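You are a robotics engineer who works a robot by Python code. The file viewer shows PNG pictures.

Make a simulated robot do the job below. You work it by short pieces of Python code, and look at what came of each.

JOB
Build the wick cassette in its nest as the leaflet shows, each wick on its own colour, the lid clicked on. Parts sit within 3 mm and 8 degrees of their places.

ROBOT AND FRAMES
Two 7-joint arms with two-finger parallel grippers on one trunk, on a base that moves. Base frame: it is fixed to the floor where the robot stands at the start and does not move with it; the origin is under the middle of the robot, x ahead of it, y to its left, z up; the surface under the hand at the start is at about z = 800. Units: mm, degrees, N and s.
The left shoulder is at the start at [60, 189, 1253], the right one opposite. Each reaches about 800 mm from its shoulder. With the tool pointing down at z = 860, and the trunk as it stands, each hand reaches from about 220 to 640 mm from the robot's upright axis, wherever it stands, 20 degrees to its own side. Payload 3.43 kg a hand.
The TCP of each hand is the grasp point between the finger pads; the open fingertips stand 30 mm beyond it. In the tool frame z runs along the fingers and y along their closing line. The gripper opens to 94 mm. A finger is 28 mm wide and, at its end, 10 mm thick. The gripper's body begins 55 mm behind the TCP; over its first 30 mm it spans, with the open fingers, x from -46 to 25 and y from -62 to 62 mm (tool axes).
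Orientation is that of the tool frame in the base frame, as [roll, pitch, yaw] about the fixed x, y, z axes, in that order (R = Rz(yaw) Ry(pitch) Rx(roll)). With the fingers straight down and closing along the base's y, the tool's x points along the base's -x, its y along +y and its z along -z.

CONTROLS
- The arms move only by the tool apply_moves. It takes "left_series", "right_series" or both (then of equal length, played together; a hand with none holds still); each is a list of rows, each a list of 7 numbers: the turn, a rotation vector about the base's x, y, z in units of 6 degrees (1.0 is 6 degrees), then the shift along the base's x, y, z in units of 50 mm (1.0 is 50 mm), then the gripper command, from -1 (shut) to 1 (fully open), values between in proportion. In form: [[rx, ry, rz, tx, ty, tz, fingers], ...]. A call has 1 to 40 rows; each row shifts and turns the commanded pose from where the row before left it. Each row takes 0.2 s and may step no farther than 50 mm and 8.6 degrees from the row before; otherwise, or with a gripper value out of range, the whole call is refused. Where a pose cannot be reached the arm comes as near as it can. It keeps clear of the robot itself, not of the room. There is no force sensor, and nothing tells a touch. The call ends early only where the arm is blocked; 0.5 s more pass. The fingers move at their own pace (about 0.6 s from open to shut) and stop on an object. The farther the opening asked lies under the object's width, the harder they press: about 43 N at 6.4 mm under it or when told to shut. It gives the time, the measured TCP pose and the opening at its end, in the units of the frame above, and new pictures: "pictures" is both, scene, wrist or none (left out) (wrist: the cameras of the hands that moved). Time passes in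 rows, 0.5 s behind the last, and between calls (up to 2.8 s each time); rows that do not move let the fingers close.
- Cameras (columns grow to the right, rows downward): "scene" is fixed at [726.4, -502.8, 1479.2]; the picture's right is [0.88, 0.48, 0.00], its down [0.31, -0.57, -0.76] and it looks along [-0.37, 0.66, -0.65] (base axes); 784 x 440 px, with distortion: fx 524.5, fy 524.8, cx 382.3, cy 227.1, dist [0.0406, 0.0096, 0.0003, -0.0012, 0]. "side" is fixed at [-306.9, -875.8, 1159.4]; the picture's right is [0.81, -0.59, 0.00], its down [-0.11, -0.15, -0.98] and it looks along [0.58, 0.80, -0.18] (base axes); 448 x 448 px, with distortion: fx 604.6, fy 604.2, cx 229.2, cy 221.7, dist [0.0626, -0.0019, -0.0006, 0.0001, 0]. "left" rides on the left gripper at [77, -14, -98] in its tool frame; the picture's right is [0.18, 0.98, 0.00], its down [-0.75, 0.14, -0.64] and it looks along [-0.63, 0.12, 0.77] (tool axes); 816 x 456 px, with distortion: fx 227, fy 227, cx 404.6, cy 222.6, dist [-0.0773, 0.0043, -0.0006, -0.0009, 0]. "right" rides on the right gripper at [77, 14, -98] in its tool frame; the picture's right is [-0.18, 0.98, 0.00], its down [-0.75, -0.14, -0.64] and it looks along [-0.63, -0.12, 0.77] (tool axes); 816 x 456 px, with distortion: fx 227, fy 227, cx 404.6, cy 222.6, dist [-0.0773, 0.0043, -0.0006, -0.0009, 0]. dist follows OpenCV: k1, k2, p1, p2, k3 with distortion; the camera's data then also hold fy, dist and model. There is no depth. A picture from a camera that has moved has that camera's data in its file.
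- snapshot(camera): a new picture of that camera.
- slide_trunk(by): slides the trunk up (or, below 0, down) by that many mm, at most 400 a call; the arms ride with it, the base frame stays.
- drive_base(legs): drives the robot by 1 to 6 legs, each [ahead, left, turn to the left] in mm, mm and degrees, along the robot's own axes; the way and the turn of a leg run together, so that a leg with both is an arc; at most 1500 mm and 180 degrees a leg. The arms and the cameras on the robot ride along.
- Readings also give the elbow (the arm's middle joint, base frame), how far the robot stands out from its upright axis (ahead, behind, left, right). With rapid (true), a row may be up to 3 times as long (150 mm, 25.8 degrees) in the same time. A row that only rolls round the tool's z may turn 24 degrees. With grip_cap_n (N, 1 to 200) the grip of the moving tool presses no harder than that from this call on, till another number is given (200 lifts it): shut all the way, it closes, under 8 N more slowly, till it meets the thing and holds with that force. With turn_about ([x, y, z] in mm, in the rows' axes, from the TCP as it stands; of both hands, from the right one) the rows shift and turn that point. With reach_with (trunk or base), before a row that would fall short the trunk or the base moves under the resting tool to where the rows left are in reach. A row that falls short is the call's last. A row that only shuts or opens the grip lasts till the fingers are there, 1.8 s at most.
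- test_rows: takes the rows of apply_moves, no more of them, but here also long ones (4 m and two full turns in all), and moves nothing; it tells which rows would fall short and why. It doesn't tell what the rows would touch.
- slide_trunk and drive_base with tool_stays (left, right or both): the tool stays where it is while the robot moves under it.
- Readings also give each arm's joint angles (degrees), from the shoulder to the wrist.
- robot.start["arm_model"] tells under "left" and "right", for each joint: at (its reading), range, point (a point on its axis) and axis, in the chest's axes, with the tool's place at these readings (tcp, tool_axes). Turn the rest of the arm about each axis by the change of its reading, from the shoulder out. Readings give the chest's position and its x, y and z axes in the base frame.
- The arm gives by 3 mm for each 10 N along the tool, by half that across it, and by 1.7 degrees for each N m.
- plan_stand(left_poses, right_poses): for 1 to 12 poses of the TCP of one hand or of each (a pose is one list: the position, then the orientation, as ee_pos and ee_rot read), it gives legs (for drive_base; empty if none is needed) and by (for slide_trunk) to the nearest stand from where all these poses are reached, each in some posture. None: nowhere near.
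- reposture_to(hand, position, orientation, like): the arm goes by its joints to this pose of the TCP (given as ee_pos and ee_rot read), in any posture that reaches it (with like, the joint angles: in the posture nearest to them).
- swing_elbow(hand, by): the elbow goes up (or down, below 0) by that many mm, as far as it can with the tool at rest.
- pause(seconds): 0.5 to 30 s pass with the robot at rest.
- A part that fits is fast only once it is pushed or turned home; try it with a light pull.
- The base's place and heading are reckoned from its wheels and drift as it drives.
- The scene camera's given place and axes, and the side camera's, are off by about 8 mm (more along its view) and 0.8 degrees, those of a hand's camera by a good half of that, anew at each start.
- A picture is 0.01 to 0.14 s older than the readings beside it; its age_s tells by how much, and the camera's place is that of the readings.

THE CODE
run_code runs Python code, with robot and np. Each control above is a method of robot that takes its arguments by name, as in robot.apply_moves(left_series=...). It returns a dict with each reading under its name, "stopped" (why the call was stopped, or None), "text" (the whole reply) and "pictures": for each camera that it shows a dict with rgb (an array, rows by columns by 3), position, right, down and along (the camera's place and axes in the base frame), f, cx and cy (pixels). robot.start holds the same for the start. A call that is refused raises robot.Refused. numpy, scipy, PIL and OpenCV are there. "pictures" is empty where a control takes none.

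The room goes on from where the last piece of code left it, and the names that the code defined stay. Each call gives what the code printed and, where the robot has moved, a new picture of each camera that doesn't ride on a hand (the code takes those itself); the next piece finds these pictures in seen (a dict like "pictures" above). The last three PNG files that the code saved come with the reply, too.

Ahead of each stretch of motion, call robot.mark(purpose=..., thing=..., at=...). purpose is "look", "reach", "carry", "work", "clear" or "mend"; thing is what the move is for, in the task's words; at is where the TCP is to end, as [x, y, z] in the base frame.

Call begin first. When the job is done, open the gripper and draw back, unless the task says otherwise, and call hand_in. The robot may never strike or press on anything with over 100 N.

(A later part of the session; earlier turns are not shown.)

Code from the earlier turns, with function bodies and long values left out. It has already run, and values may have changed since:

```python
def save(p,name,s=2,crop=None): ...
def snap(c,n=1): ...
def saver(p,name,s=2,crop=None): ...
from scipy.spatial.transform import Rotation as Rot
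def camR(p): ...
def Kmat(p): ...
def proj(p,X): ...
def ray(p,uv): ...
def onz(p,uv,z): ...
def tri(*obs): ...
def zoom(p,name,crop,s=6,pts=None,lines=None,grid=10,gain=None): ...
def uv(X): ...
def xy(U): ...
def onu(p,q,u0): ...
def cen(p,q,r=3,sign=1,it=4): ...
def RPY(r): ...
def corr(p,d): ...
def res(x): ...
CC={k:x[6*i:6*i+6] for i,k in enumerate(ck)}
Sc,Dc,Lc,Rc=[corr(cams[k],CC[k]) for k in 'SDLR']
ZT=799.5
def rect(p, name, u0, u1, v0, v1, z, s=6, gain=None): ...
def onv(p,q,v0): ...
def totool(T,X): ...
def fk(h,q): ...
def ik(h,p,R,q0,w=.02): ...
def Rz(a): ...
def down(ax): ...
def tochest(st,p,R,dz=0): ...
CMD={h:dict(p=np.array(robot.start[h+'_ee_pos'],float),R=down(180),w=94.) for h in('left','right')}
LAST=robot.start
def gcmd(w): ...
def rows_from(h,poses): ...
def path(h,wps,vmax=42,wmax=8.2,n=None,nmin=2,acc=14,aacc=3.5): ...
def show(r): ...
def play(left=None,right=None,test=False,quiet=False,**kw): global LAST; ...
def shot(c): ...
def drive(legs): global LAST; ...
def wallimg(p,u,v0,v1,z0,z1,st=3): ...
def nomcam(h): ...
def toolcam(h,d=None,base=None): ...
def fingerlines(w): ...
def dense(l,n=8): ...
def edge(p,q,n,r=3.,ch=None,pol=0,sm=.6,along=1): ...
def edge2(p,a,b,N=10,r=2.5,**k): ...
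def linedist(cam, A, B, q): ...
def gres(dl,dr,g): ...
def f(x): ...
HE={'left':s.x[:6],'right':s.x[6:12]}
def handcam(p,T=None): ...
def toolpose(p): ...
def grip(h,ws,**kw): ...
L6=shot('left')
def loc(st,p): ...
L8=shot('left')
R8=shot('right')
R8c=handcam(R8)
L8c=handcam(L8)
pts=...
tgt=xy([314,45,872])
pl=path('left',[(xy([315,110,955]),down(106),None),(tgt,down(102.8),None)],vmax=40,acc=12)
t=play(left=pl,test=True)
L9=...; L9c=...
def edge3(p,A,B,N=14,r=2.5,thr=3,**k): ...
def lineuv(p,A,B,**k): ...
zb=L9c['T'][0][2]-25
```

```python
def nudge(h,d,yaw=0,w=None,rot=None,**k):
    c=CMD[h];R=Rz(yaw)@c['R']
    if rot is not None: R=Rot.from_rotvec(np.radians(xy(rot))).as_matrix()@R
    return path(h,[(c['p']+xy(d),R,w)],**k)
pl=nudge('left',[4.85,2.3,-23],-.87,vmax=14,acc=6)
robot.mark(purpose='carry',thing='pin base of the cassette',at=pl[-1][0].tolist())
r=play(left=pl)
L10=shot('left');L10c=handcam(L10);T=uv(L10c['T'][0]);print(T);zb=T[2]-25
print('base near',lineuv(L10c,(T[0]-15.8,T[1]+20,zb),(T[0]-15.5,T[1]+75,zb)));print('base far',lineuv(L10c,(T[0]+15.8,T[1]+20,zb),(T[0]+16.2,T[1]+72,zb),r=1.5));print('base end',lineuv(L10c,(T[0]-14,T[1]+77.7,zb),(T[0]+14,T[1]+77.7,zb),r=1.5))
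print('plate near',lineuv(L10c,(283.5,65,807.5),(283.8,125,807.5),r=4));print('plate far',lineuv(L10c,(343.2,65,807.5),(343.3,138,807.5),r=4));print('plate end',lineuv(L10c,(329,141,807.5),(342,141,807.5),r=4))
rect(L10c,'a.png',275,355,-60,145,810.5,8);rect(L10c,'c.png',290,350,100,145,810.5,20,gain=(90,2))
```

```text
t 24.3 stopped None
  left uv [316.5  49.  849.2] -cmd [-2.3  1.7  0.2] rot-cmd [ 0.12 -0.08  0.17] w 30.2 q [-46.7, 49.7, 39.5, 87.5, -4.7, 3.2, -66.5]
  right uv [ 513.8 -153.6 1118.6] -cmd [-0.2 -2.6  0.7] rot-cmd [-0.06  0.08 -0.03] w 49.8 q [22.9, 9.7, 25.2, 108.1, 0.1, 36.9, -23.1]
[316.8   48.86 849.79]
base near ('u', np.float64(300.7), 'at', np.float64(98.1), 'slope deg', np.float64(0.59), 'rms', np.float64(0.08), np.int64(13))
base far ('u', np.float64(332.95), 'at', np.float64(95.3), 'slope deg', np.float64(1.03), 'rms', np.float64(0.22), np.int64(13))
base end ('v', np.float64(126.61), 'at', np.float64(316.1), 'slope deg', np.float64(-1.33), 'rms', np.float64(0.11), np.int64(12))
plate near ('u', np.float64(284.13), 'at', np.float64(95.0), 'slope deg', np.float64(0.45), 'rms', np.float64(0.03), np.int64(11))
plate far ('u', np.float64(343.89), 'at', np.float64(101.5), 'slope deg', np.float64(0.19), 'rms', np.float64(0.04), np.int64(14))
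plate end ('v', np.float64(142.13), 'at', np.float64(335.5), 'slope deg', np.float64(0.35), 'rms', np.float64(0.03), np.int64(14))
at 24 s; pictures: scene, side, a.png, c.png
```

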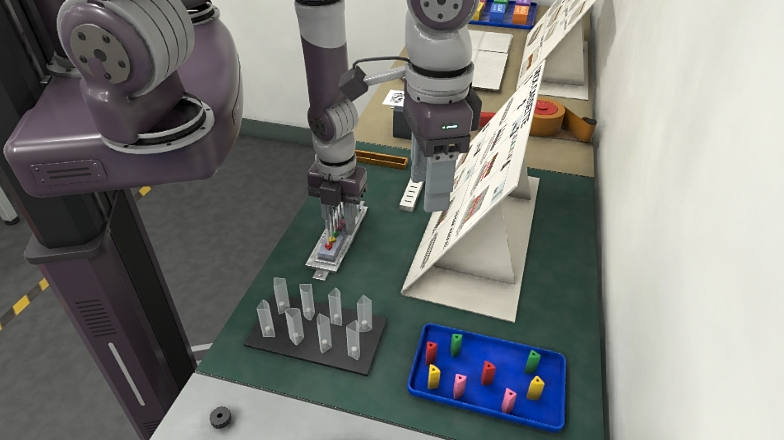

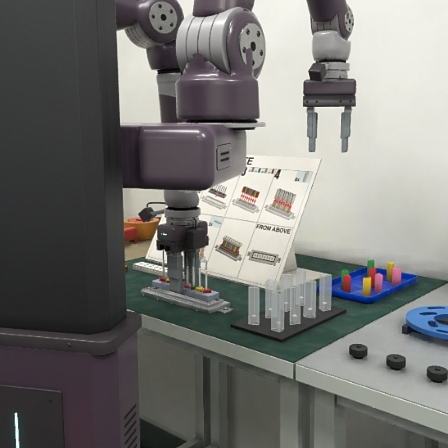

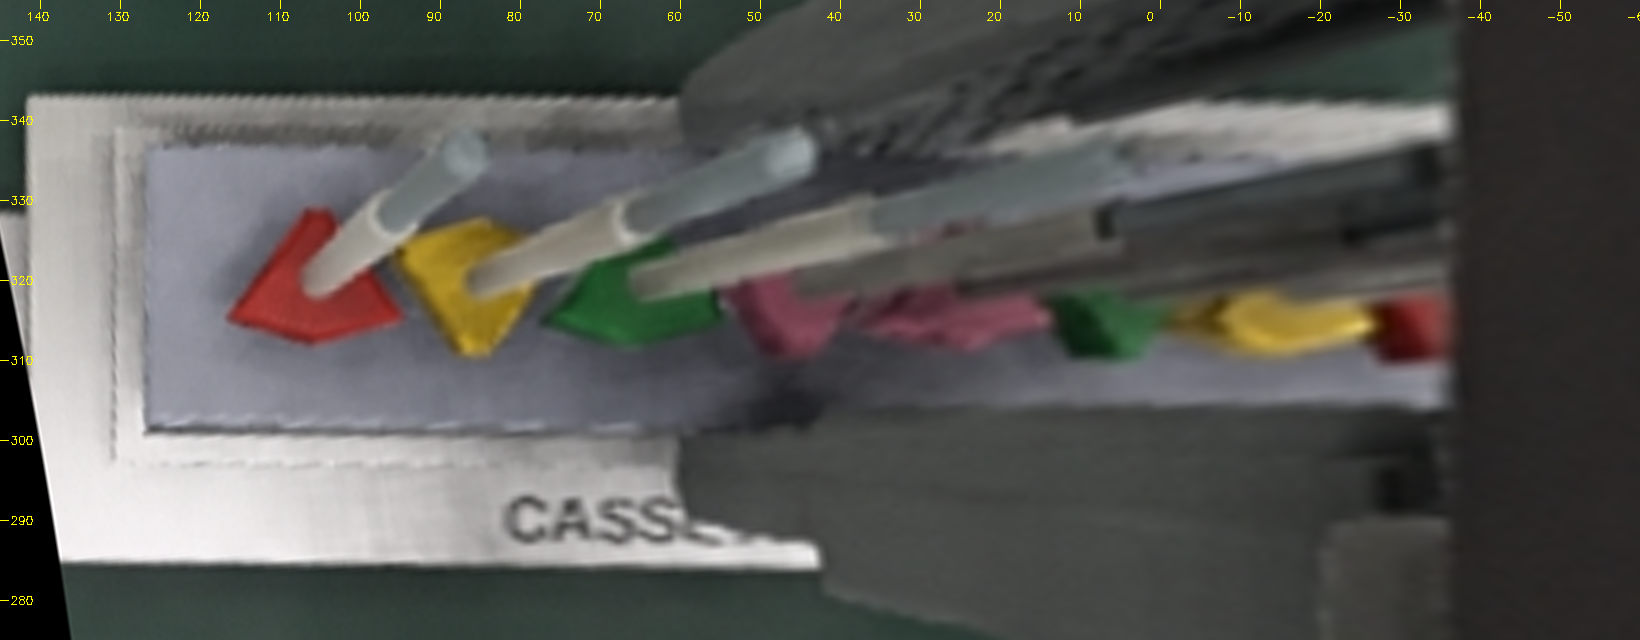

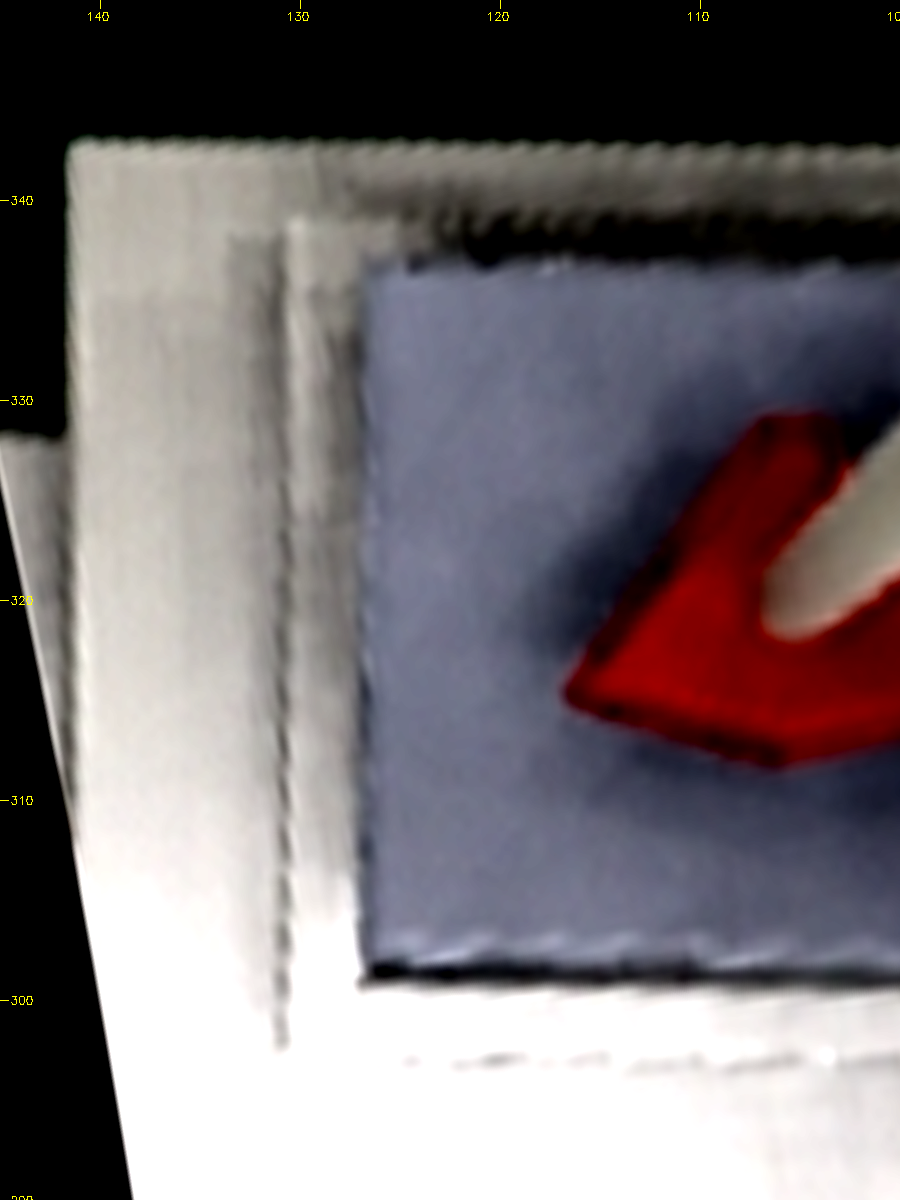

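```python
c=CMD['left'];p0=c['p'].copy()
pl=[(p0+xy(d),c['R'],0) for d in([.5,-.9,-1.5],[.5,-.9,-3.5],[.5,-.9,-5.5],[.5,-.9,-7.2])]
robot.mark(purpose='carry',thing='pin base of the cassette',at=pl[-1][0].tolist())
r=play(left=pl)
L11=shot('left');L11c=handcam(L11);T=uv(L11c['T'][0]);print(T);zb=T[2]-25
print('plate near',lineuv(L11c,(283.5,70,807.5),(283.8,125,807.5),r=4));print('plate far',lineuv(L11c,(343.2,70,807.5),(343.3,138,807.5),r=4));print('plate end',lineuv(L11c,(329,141,807.5),(342,141,807.5),r=4))
rect(L11c,'a.png',275,355,-60,145,810.5,8);rect(L11c,'c.png',290,350,100,145,810.5,20,gain=(90,2))
D11=shot('side');zoom(D11,'b.png',(135,260,240,320),14,grid=5,gain=(30,1.5))
```

```text
t 25.3 stopped None
  left uv [317.   47.1 843. ] -cmd [-2.3  0.7  1.2] rot-cmd [ 0.12 -0.08  0.17] w 30.2 q [-46.9, 51.2, 39.2, 86.5, -4.0, 2.9, -67.0]
  right uv [ 513.8 -153.6 1118.6] -cmd [-0.2 -2.6  0.7] rot-cmd [-0.06  0.08 -0.03] w 49.8 q [22.9, 9.7, 25.2, 108.1, 0.1, 36.9, -23.1]
[317.4   46.56 842.58]
plate near ('u', np.float64(284.41), 'at', np.float64(97.6), 'slope deg', np.float64(0.37), 'rms', np.float64(0.06), np.int64(14))
plate far ('u', np.float64(343.82), 'at', np.float64(104.0), 'slope deg', np.float64(0.34), 'rms', np.float64(0.05), np.int64(14))
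plate end ('v', np.float64(141.48), 'at', np.float64(335.5), 'slope deg', np.float64(0.26), 'rms', np.float64(0.02), np.int64(13))
at 25 s; pictures: scene, side, a.png, c.png, b.png
```

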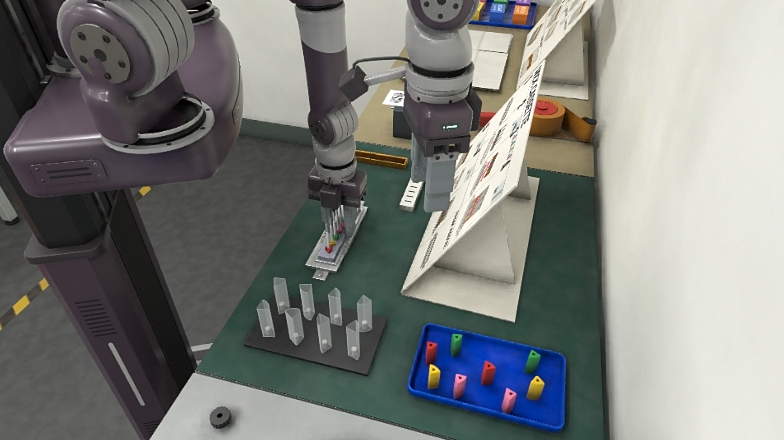

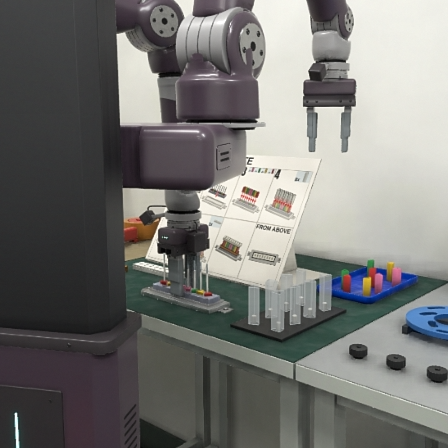

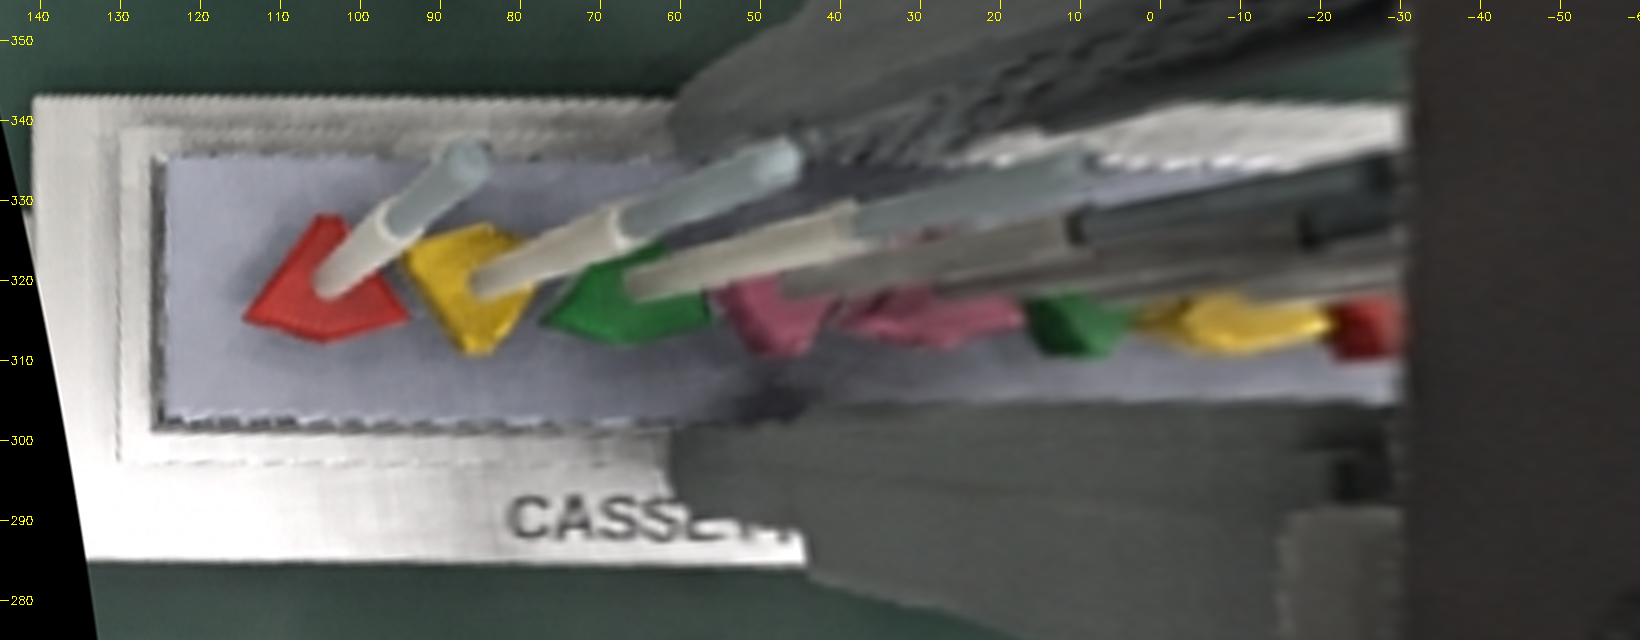

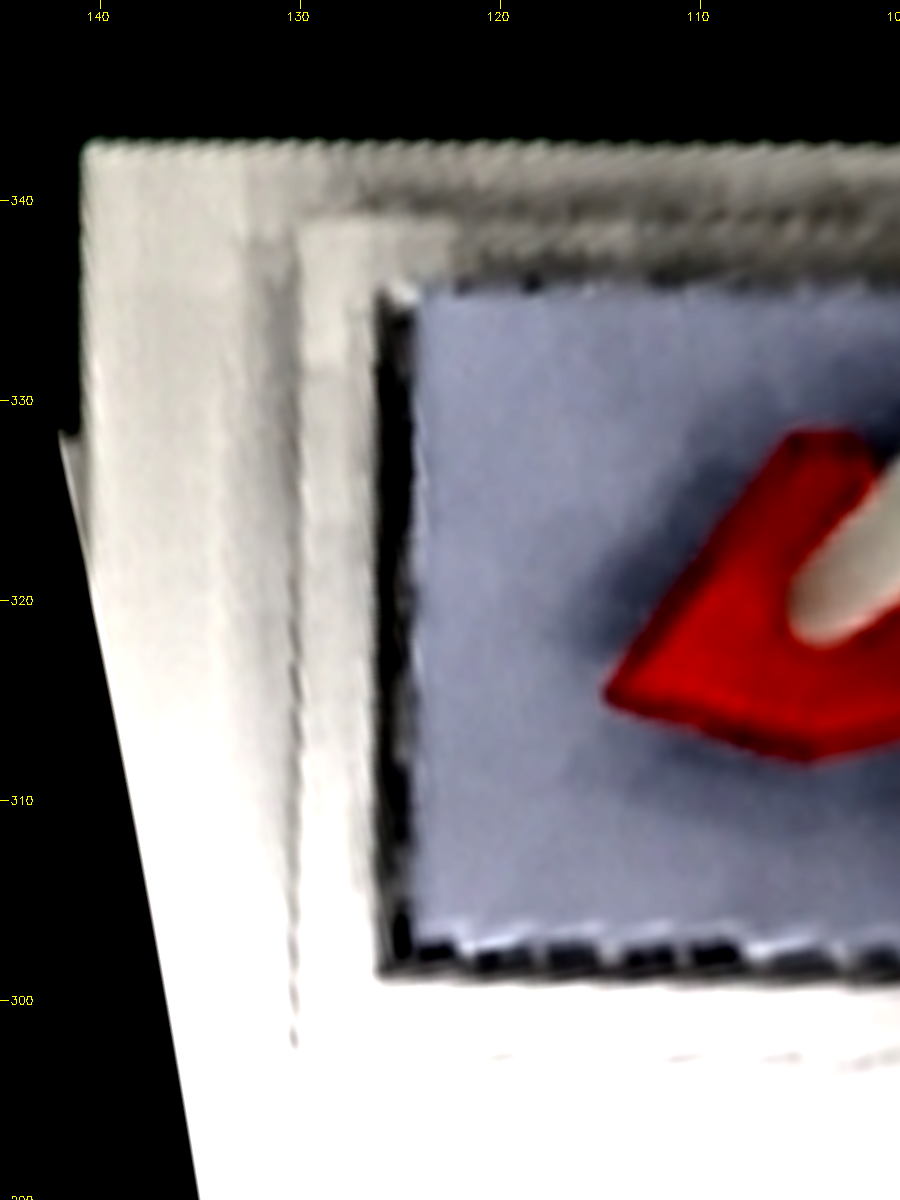

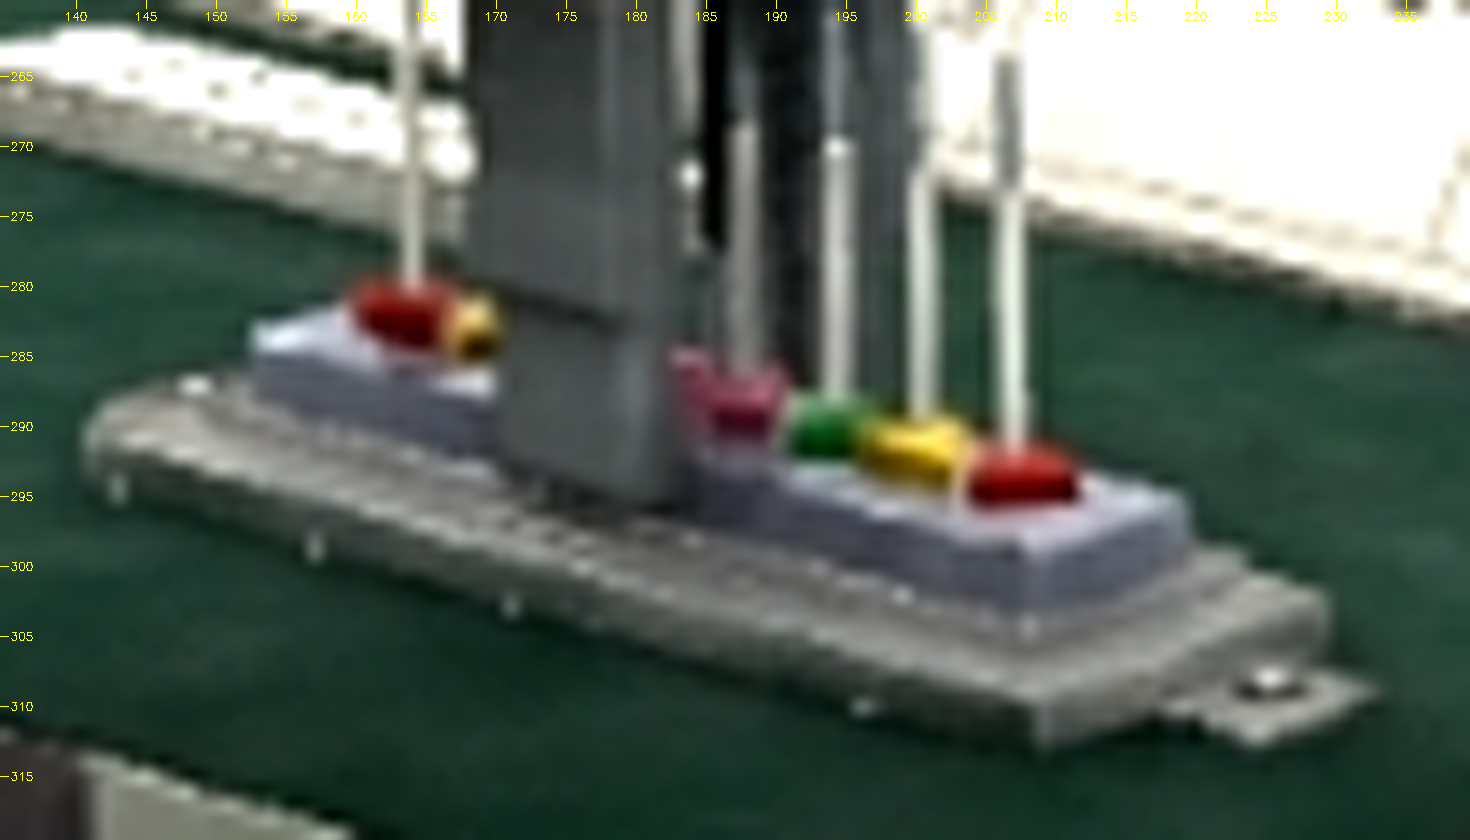

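```python
robot.mark(purpose='clear',thing='pin base of the cassette',at=CMD['left']['p'].tolist())
r=grip('left',[36,46])
L12=shot('left');L12c=handcam(L12,L11c['T']);D12=shot('side');S12=shot('scene')
for p in (L6,L10,L11,L12): print([cen(p,q,5).round(2).tolist() for q in[(448,128.5),(431.5,185)]])
rect(L12c,'a.png',275,355,-60,145,810.5,8);rect(L12c,'c.png',290,350,100,145,810.5,20,gain=(90,2))
zoom(D12,'b.png',(135,250,240,320),14,grid=5,gain=(30,1.5))
```

```text
t 26.3 stopped None
  left uv [318.3  48.2 842.5] -cmd [-1.1  1.8  0.7] rot-cmd [0.08 0.12 0.37] w 46.0 q [-46.7, 51.6, 38.6, 86.6, -2.8, 3.1, -68.4]
  right uv [ 513.8 -153.6 1118.5] -cmd [-0.2 -2.6  0.6] rot-cmd [-0.06  0.08 -0.03] w 49.8 q [22.9, 9.7, 25.2, 108.1, 0.1, 37.0, -23.1]
[[445.39, 128.3], [430.7, 178.41]]
[[446.27, 127.55], [431.15, 186.48]]
[[446.11, 127.78], [431.3, 186.66]]
[[444.45, 128.32], [428.85, 186.28]]
at 26 s; pictures: scene, side, a.png, c.png, b.png
```

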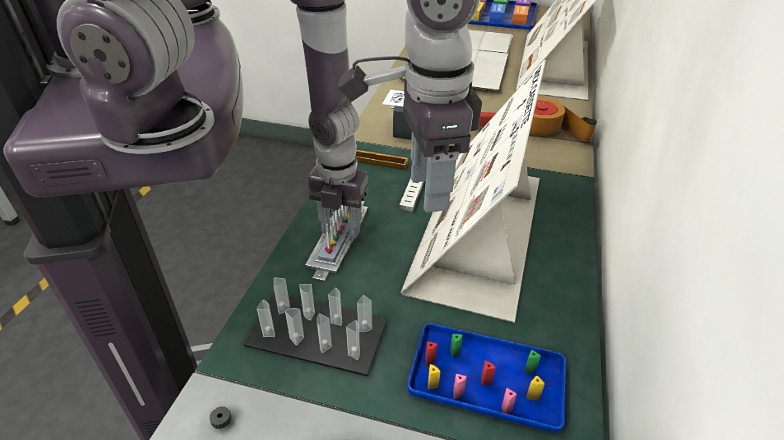

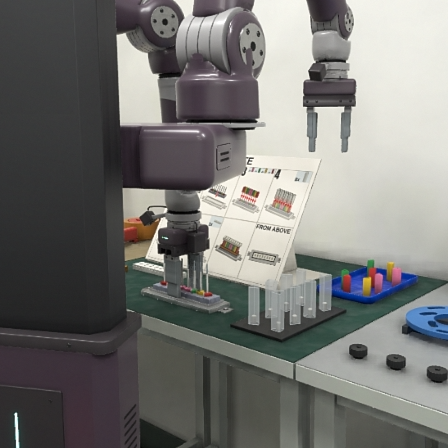

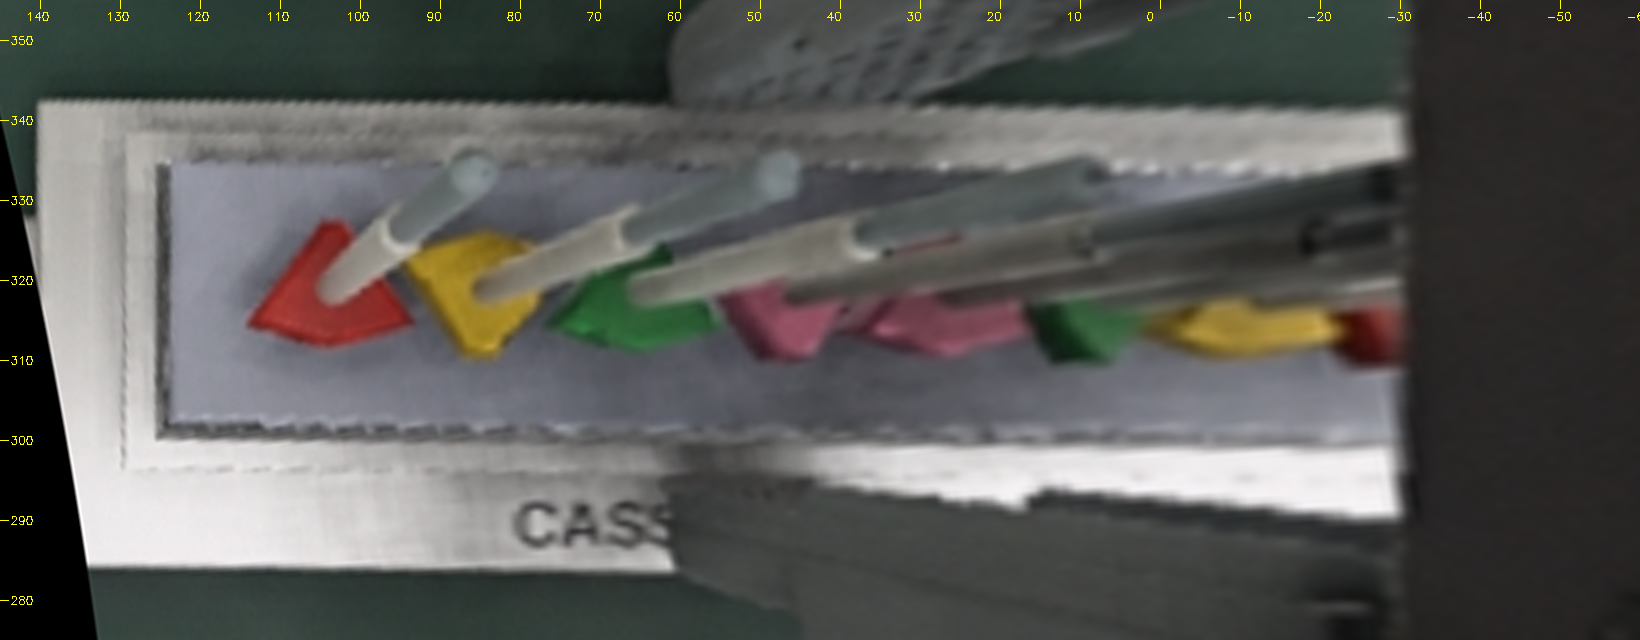

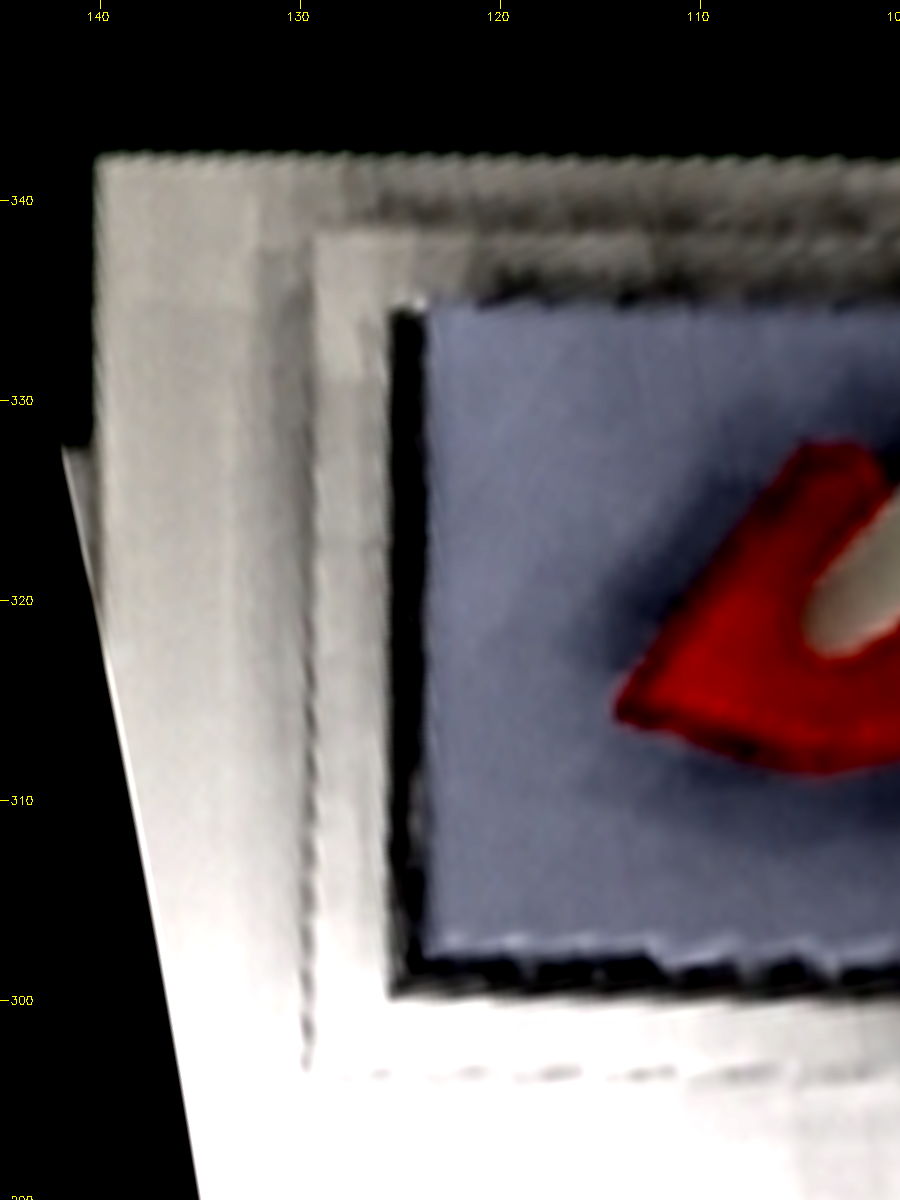

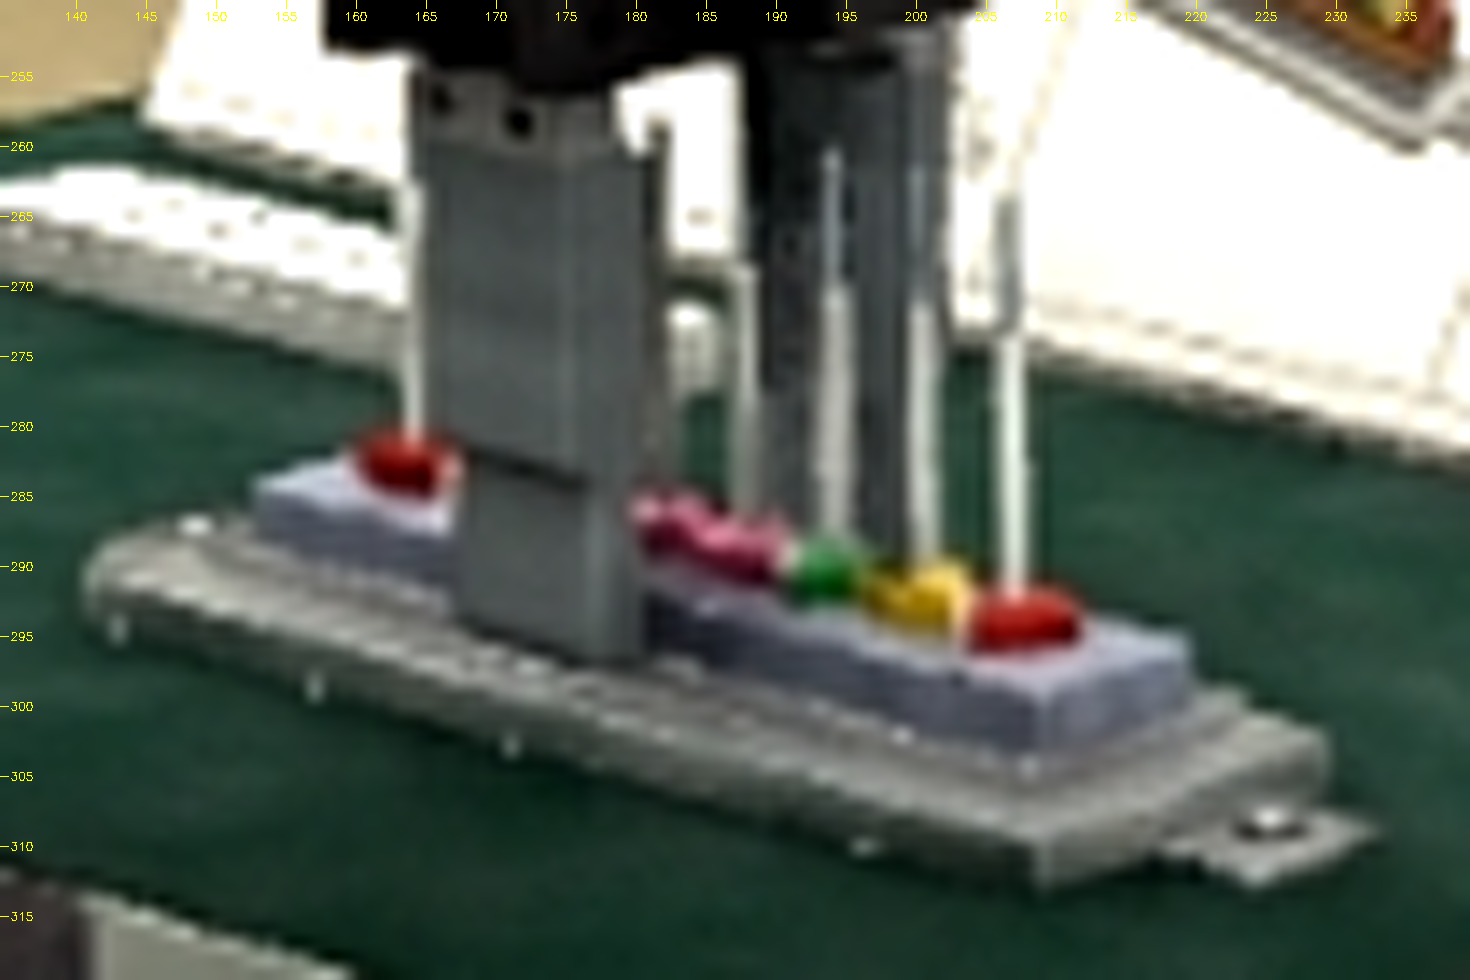

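```python
D12c=corr(D12,CC['D']);S12c=corr(S12,CC['S']);D11c=corr(D11,CC['D'])
def zprof(p,u0,v0,v1,z,N=12,r=1.6,**k):
    e=edge3(p,(u0,v0,z),(u0,v1,z),N=N,r=r,**k);U=onu(p,e,u0);return U[:,1].round(0).tolist(),U[:,2].round(1).tolist()
print('nest plate',lineuv(Sc,(283,-35,807.5),(283,140,807.5),r=3),lineuv(Lc,(342,-35,807.5),(342,140,807.5),r=3))
print('plate top edge',zprof(D12c,282.5,-38,140,807.5,ch=np.ones(3)))
print('base top edge',zprof(D12c,300,-22,25,818,N=8,ch=np.ones(3)),zprof(D12c,300,95,127,818,N=6,ch=np.ones(3)))
print('before',zprof(D11c,300,-22,25,818,N=8,ch=np.ones(3)),zprof(D11c,300,95,127,818,N=6,ch=np.ones(3)))
zoom(D12,'a.png',(140,272,235,316),16,grid=5,gain=(30,1.4),lines=[proj(D12c,xy(dense([(300,129.5,818),(300,-27,818),(332,-27,818)]))),proj(D12c,xy(dense([(282.5,145,807.5),(282.5,-43.5,807.5),(342,-43.5,807.5)])))])
zoom(S12,'b.png',(298,195,373,285),13,grid=5,gain=(40,1.3))
```

```text
nest plate ('u', np.float64(282.6), 'at', np.float64(52.7), 'slope deg', np.float64(-0.28), 'rms', np.float64(0.18), np.int64(14)) ('u', np.float64(341.81), 'at', np.float64(52.5), 'slope deg', np.float64(-0.36), 'rms', np.float64(0.12), np.int64(14))
plate top edge ([-38.0, -22.0, -6.0, 11.0, 27.0, 43.0, 59.0, 76.0, 92.0, 108.0, 124.0, 141.0], [807.7, 806.8, 807.2, 806.4, 806.2, 806.8, 806.9, 806.7, 807.0, 806.6, 806.7, 805.4])
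base top edge ([-23.0, -16.0, -9.0, -2.0, 4.0, 11.0, 18.0, 25.0], [820.3, 820.4, 819.2, 819.4, 819.5, 819.4, 818.8, 819.1]) ([95.0, 101.0, 107.0, 114.0, 120.0], [819.2, 819.8, 819.8, 819.7, 819.3])
before ([-16.0, -9.0, -2.0, 4.0, 11.0, 18.0, 24.0], [819.7, 820.0, 819.6, 820.0, 819.9, 820.1, 820.2]) ([96.0, 101.0, 107.0, 120.0, 126.0], [816.7, 820.2, 820.6, 820.0, 819.3])
at 26 s; pictures: a.png, b.png
```

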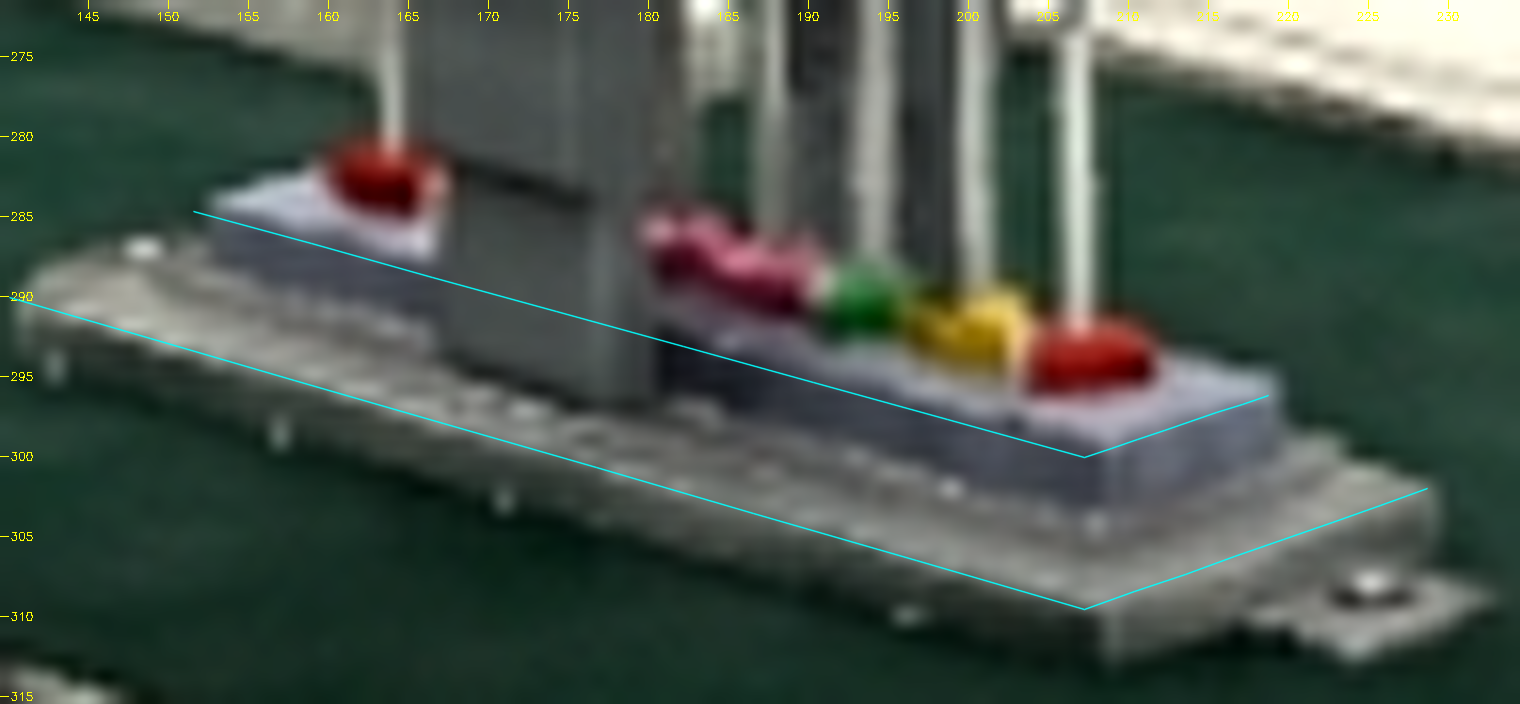

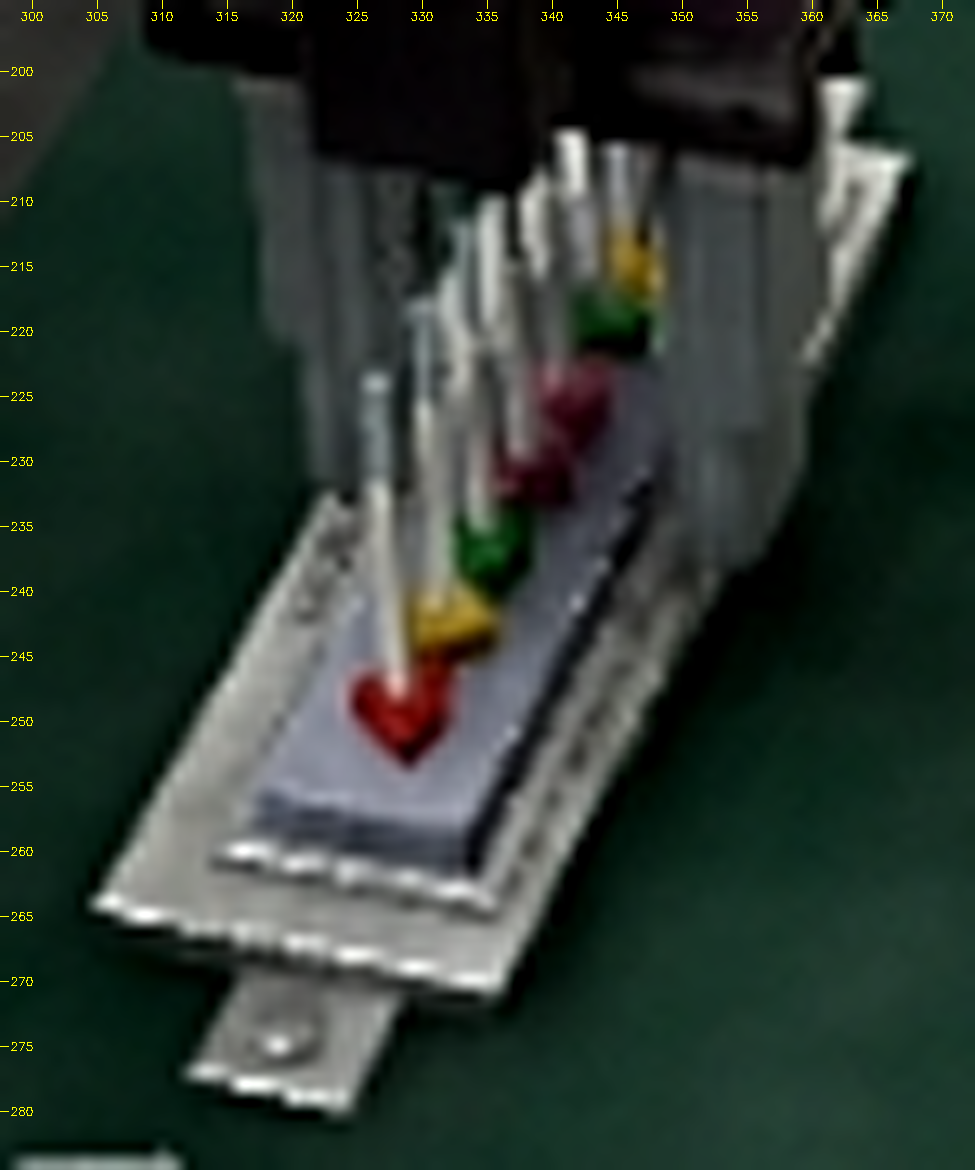

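```python
ST=np.array([45.2,-26.9,40.06])
qL=np.array(LAST['left_joint angles']);qR=np.array(LAST['right_joint angles'])
PIN0=np.array([[316.8+0.0078*(3.5-i)*17.55,46.3+(3.5-i)*17.55,879] for i in range(8)])
tcL=toolcam('left',HE['left'])
Mt=Rz(12.8)
def poseL(x): return xy(x[:3]),Mt@Rot.from_rotvec(np.radians([x[3],x[4],0])).as_matrix()@down(x[5])
def boxpts(x0,x1,y0,y1,z0,z1): return np.array([[a,b,c] for a in(x0,x1) for b in(y0,y1) for c in(z0,z1)],float)
BODY=np.vstack([boxpts(-14,14,-12,12,-55,30),boxpts(-25,25,-48,48,-112,-55),boxpts(-46,-25,-18,18,-110,-70),boxpts(60,100,-32,4,-125,-85),boxpts(-42,42,-42,42,-245,-160)])
def visible(d):  # d: tool-frame points
    c=tcL['position'];q=proj(tcL,d);ok=(q[:,0]>25)&(q[:,0]<790)&(q[:,1]>15)&(q[:,1]<440)&(((d-c)@tcL['along'])>30)
    for t in np.linspace(.1,.95,40):
        P=c+(d-c)*t
        ok&=~((np.abs(P[:,0])<29)&(np.abs(P[:,1])<53)&(P[:,2]<-51))
        ok&=~((np.abs(P[:,0])<19)&(np.abs(P[:,1])<20)&(P[:,2]<35))
    return ok
def score(x,full=False):
    p,R=poseL(x);B=uv(BODY@R.T+p)
    clr=np.min(np.hypot(B[:,0]-316,np.clip(B[:,1],-200,108)-B[:,1])-np.where(B[:,2]>890,66,45))
    leaf=np.min(((464+(B[:,2]-803)*.585)-B[:,0])*.86)
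    low=B[:,2].min()-812
    if min(clr-35,leaf-25,low-15)<0: return -1
    X=xy(np.vstack([PIN0,PIN0+[0,0,28],PIN0-[0,0,45]]));d=(X-p)@R
    if not visible(d).all(): return -1
    a=proj(tcL,d[:8]);bv=proj(tcL,(xy(PIN0+[0,1,0])-p)@R)-a;bz=proj(tcL,(xy(PIN0+[0,0,1])-p)@R)-a;bz/=np.linalg.norm(bz,axis=1)[:,None]
    s=np.abs(bv[:,0]*bz[:,1]-bv[:,1]*bz[:,0])
    return (s,clr,leaf,low) if full else s.min()*.7+s.mean()*.3
rng=np.random.default_rng(0);cand=[]
for i in range(120000):
    x=np.array([rng.uniform(150,470),rng.uniform(60,260),rng.uniform(845,960),rng.uniform(-60,10),rng.uniform(-35,35),rng.uniform(-180,180)])
    p,R=poseL(x);B=uv(BODY@R.T+p)
    if B[:,2].min()<827: continue
    s=score(x)
    if s>0.35: cand.append((s,x))
cand.sort(key=lambda a:-a[0]);print(len(cand));n=0
for s,x in cand[:400]:
    p,R=poseL(x);pc,Rc_=tochest(ST,p,R);q,e=ik('left',pc,Rc_,np.array([-20,45,30,90,0,10,-60.]))
    if e>1: continue
    J=fk('left',q)[2];J=uv(J@Rz(ST[2]).T+[ST[0],ST[1],1253]);seg=np.vstack([np.linspace(J[3],J[5],12),np.linspace(J[2],J[3],5)])
    ac=np.min(np.hypot(seg[:,0]-316,np.clip(seg[:,1],-200,108)-seg[:,1]))-100
    if ac<25 or abs(q[4])>100: continue
    print(round(s,2),x.round(0),q.round(0),round(ac),[np.round(a,2) for a in score(x,True)]);n+=1
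    if n>12: break
```

```text
3010
1.25 [ 158.  208.  878.    5.  -28. -148.] [  2.  40.  76. 109.  -9. -73.   7.] 97 [array([1.23, 1.27, 1.31, 1.33, 1.34, 1.33, 1.3 , 1.28]), np.float64(91.74), np.float64(265.9), np.float64(31.1)]
1.25 [ 172.  128.  920.    7.  -18. -126.] [-55.  12.  77. 113.  24. -38.  61.] 43 [array([1.14, 1.25, 1.36, 1.47, 1.58, 1.66, 1.72, 1.74]), np.float64(43.45), np.float64(275.99), np.float64(73.64)]
1.23 [ 159.  178.  878.    0.  -30. -139.] [ -9.  42.  77. 108.  -9. -76.  27.] 56 [array([1.19, 1.25, 1.31, 1.35, 1.38, 1.4 , 1.39, 1.37]), np.float64(83.53), np.float64(265.18), np.float64(30.69)]
1.23 [ 159.   78.  894.    1.  -13. -101.] [-65.  15.  80. 105.  17. -31. 101.] 58 [array([1.09, 1.22, 1.35, 1.5 , 1.65, 1.78, 1.9 , 1.98]), np.float64(53.1), np.float64(277.32), np.float64(49.5)]
1.19 [ 179.  186.  923.   -4.  -21. -139.] [ -5.  32.  58. 126. -14. -56.  29.] 68 [array([1.17, 1.21, 1.25, 1.27, 1.28, 1.27, 1.25, 1.22]), np.float64(60.86), np.float64(270.87), np.float64(76.68)]
1.19 [ 156.  161.  893.   -5.  -21. -133.] [-12.  38.  67. 118. -12. -63.  39.] 37 [array([1.15, 1.21, 1.26, 1.3 , 1.33, 1.34, 1.34, 1.32]), np.float64(72.3), np.float64(274.89), np.float64(46.41)]
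1.19 [ 163.  147.  959.    7.  -14. -127.] [-45.   2.  71. 125.  21. -31.  51.] 53 [array([1.12, 1.21, 1.29, 1.37, 1.44, 1.48, 1.5 , 1.49]), np.float64(50.3), np.float64(303.99), np.float64(113.66)]
1.19 [ 175.  203.  898.   -6.  -21. -142.] [  6.  40.  57. 122. -20. -55.  18.] 115 [array([1.21, 1.24, 1.26, 1.27, 1.26, 1.24, 1.21, 1.17]), np.float64(74.15), np.float64(262.23), np.float64(51.84)]
1.19 [ 190.  224.  905.    8.  -33. -161.] [ -1.  33.  74. 112.  -7. -73.  -3.] 86 [array([1.22, 1.25, 1.27, 1.28, 1.27, 1.25, 1.21, 1.16]), np.float64(73.97), np.float64(251.9), np.float64(59.5)]
1.18 [ 191.  216.  878.   -5.  -34. -151.] [ 18.  49.  61. 112. -29. -67.   1.] 156 [array([1.23, 1.26, 1.27, 1.27, 1.26, 1.24, 1.2 , 1.16]), np.float64(79.24), np.float64(238.18), np.float64(30.83)]
1.16 [ 162.  142.  943.  -17.    5. -116.] [-13.   4.  74. 107.  76.  16. -26.] 65 [array([1.21, 1.25, 1.26, 1.26, 1.25, 1.22, 1.18, 1.13]), np.float64(41.77), np.float64(301.48), np.float64(97.34)]
1.15 [ 180.  233.  950.    2.  -10. -144.] [ -2.  23.  49. 130.  -4. -32.  15.] 83 [array([1.25, 1.26, 1.26, 1.24, 1.2 , 1.16, 1.13, 1.14]), np.float64(72.65), np.float64(284.93), np.float64(105.26)]
1.15 [ 173.  211.  929.    2.  -19. -150.] [ -3.  27.  60. 126.  -8. -51.  12.] 77 [array([1.16, 1.19, 1.21, 1.22, 1.21, 1.2 , 1.17, 1.13]), np.float64(71.91), np.float64(279.47), np.float64(83.34)]
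at 26 s; pictures: none, as the robot has not moved
```

```python
shL=uv(loc(ST,[60,189,0]))[:2];shR=uv(loc(ST,[60,-189,0]))[:2]
def chestclr(B):
    d=shR-shL;t=np.clip((B[:,:2]-shL)@d/(d@d),0,1);hd=np.linalg.norm(B[:,:2]-shL-t[:,None]*d,axis=1)-85-12*np.sin(np.pi*t)
    return np.min(np.hypot(np.maximum(hd,0),np.maximum(1055-B[:,2],0)))
cand=[]
for i in range(15000):
    x=np.array([rng.uniform(160,260),rng.uniform(140,280),rng.uniform(870,960),0,0,rng.uniform(-175,-110)])
    p,R=poseL(x);B=uv(BODY@R.T+p)
    if chestclr(B)<40: continue
    s=score(x)
    if s>.5: cand.append((s,x))
cand.sort(key=lambda a:-a[0])
for s,x in cand[:8]:
    p,R=poseL(x);pc,Rc_=tochest(ST,p,R);q,e=ik('left',pc,Rc_,np.array([-20,45,30,90,0,10,-60.]))
    print(round(s,2),x.round(0),q.round(0),round(e),round(chestclr(uv(BODY@R.T+p))),[np.round(a,2) for a in score(x,True)],proj(tcL,(xy(PIN0[[0,7]])-p)@R).round(0).tolist())
```

```text
0.89 [ 228.  235.  960.    0.    0. -154.] [ -9.  16.  52. 113.  34.   0. -26.] 0 42 [array([1.17, 1.14, 1.1 , 1.05, 1.  , 0.94, 0.88, 0.83]), np.float64(38.34), np.float64(250.87), np.float64(117.6)] [[224.0, 152.0], [84.0, 73.0]]
0.88 [ 189.  245.  886.    0.    0. -171.] [ -2.  36.  49. 113.   0. -18. -16.] 0 45 [array([1.12, 1.1 , 1.06, 1.02, 0.98, 0.93, 0.88, 0.84]), np.float64(63.5), np.float64(250.12), np.float64(44.43)] [[200.0, 279.0], [66.0, 239.0]]
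0.88 [ 244.  237.  956.    0.    0. -153.] [ -9.  22.  45. 113.  34.   0. -26.] 0 57 [array([1.21, 1.17, 1.11, 1.05, 0.99, 0.92, 0.86, 0.82]), np.float64(35.61), np.float64(235.36), np.float64(114.17)] [[221.0, 134.0], [75.0, 48.0]]
0.88 [ 224.  240.  918.    0.    0. -165.] [ -7.  32.  43. 114.   0. -10.  -6.] 0 40 [array([1.18, 1.14, 1.1 , 1.04, 0.99, 0.93, 0.88, 0.82]), np.float64(41.7), np.float64(234.85), np.float64(75.66)] [[207.0, 212.0], [63.0, 159.0]]
0.87 [ 228.  236.  949.    0.    0. -158.] [ -8.  15.  57. 109.  31.   0. -29.] 0 40 [array([1.15, 1.12, 1.08, 1.03, 0.98, 0.93, 0.87, 0.82]), np.float64(38.26), np.float64(246.67), np.float64(106.96)] [[221.0, 170.0], [80.0, 103.0]]
0.87 [ 186.  250.  890.    0.    0. -170.] [ -1.  36.  49. 113.   0. -18. -17.] 0 42 [array([1.1 , 1.08, 1.04, 1.  , 0.96, 0.91, 0.87, 0.82]), np.float64(69.05), np.float64(254.35), np.float64(48.28)] [[196.0, 274.0], [65.0, 234.0]]
0.86 [ 238.  239.  958.    0.    0. -155.] [ -8.  20.  47. 113.  33.   0. -27.] 0 51 [array([1.17, 1.13, 1.09, 1.03, 0.97, 0.91, 0.85, 0.81]), np.float64(38.18), np.float64(242.09), np.float64(115.86)] [[221.0, 144.0], [79.0, 65.0]]
0.86 [ 204.  250.  891.    0.    0. -171.] [ -3.  36.  47. 112.   0. -15. -16.] 0 48 [array([1.13, 1.1 , 1.05, 1.01, 0.96, 0.9 , 0.85, 0.8 ]), np.float64(58.33), np.float64(238.72), np.float64(48.63)] [[195.0, 264.0], [60.0, 224.0]]
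at 26 s; pictures: none, as the robot has not moved
```

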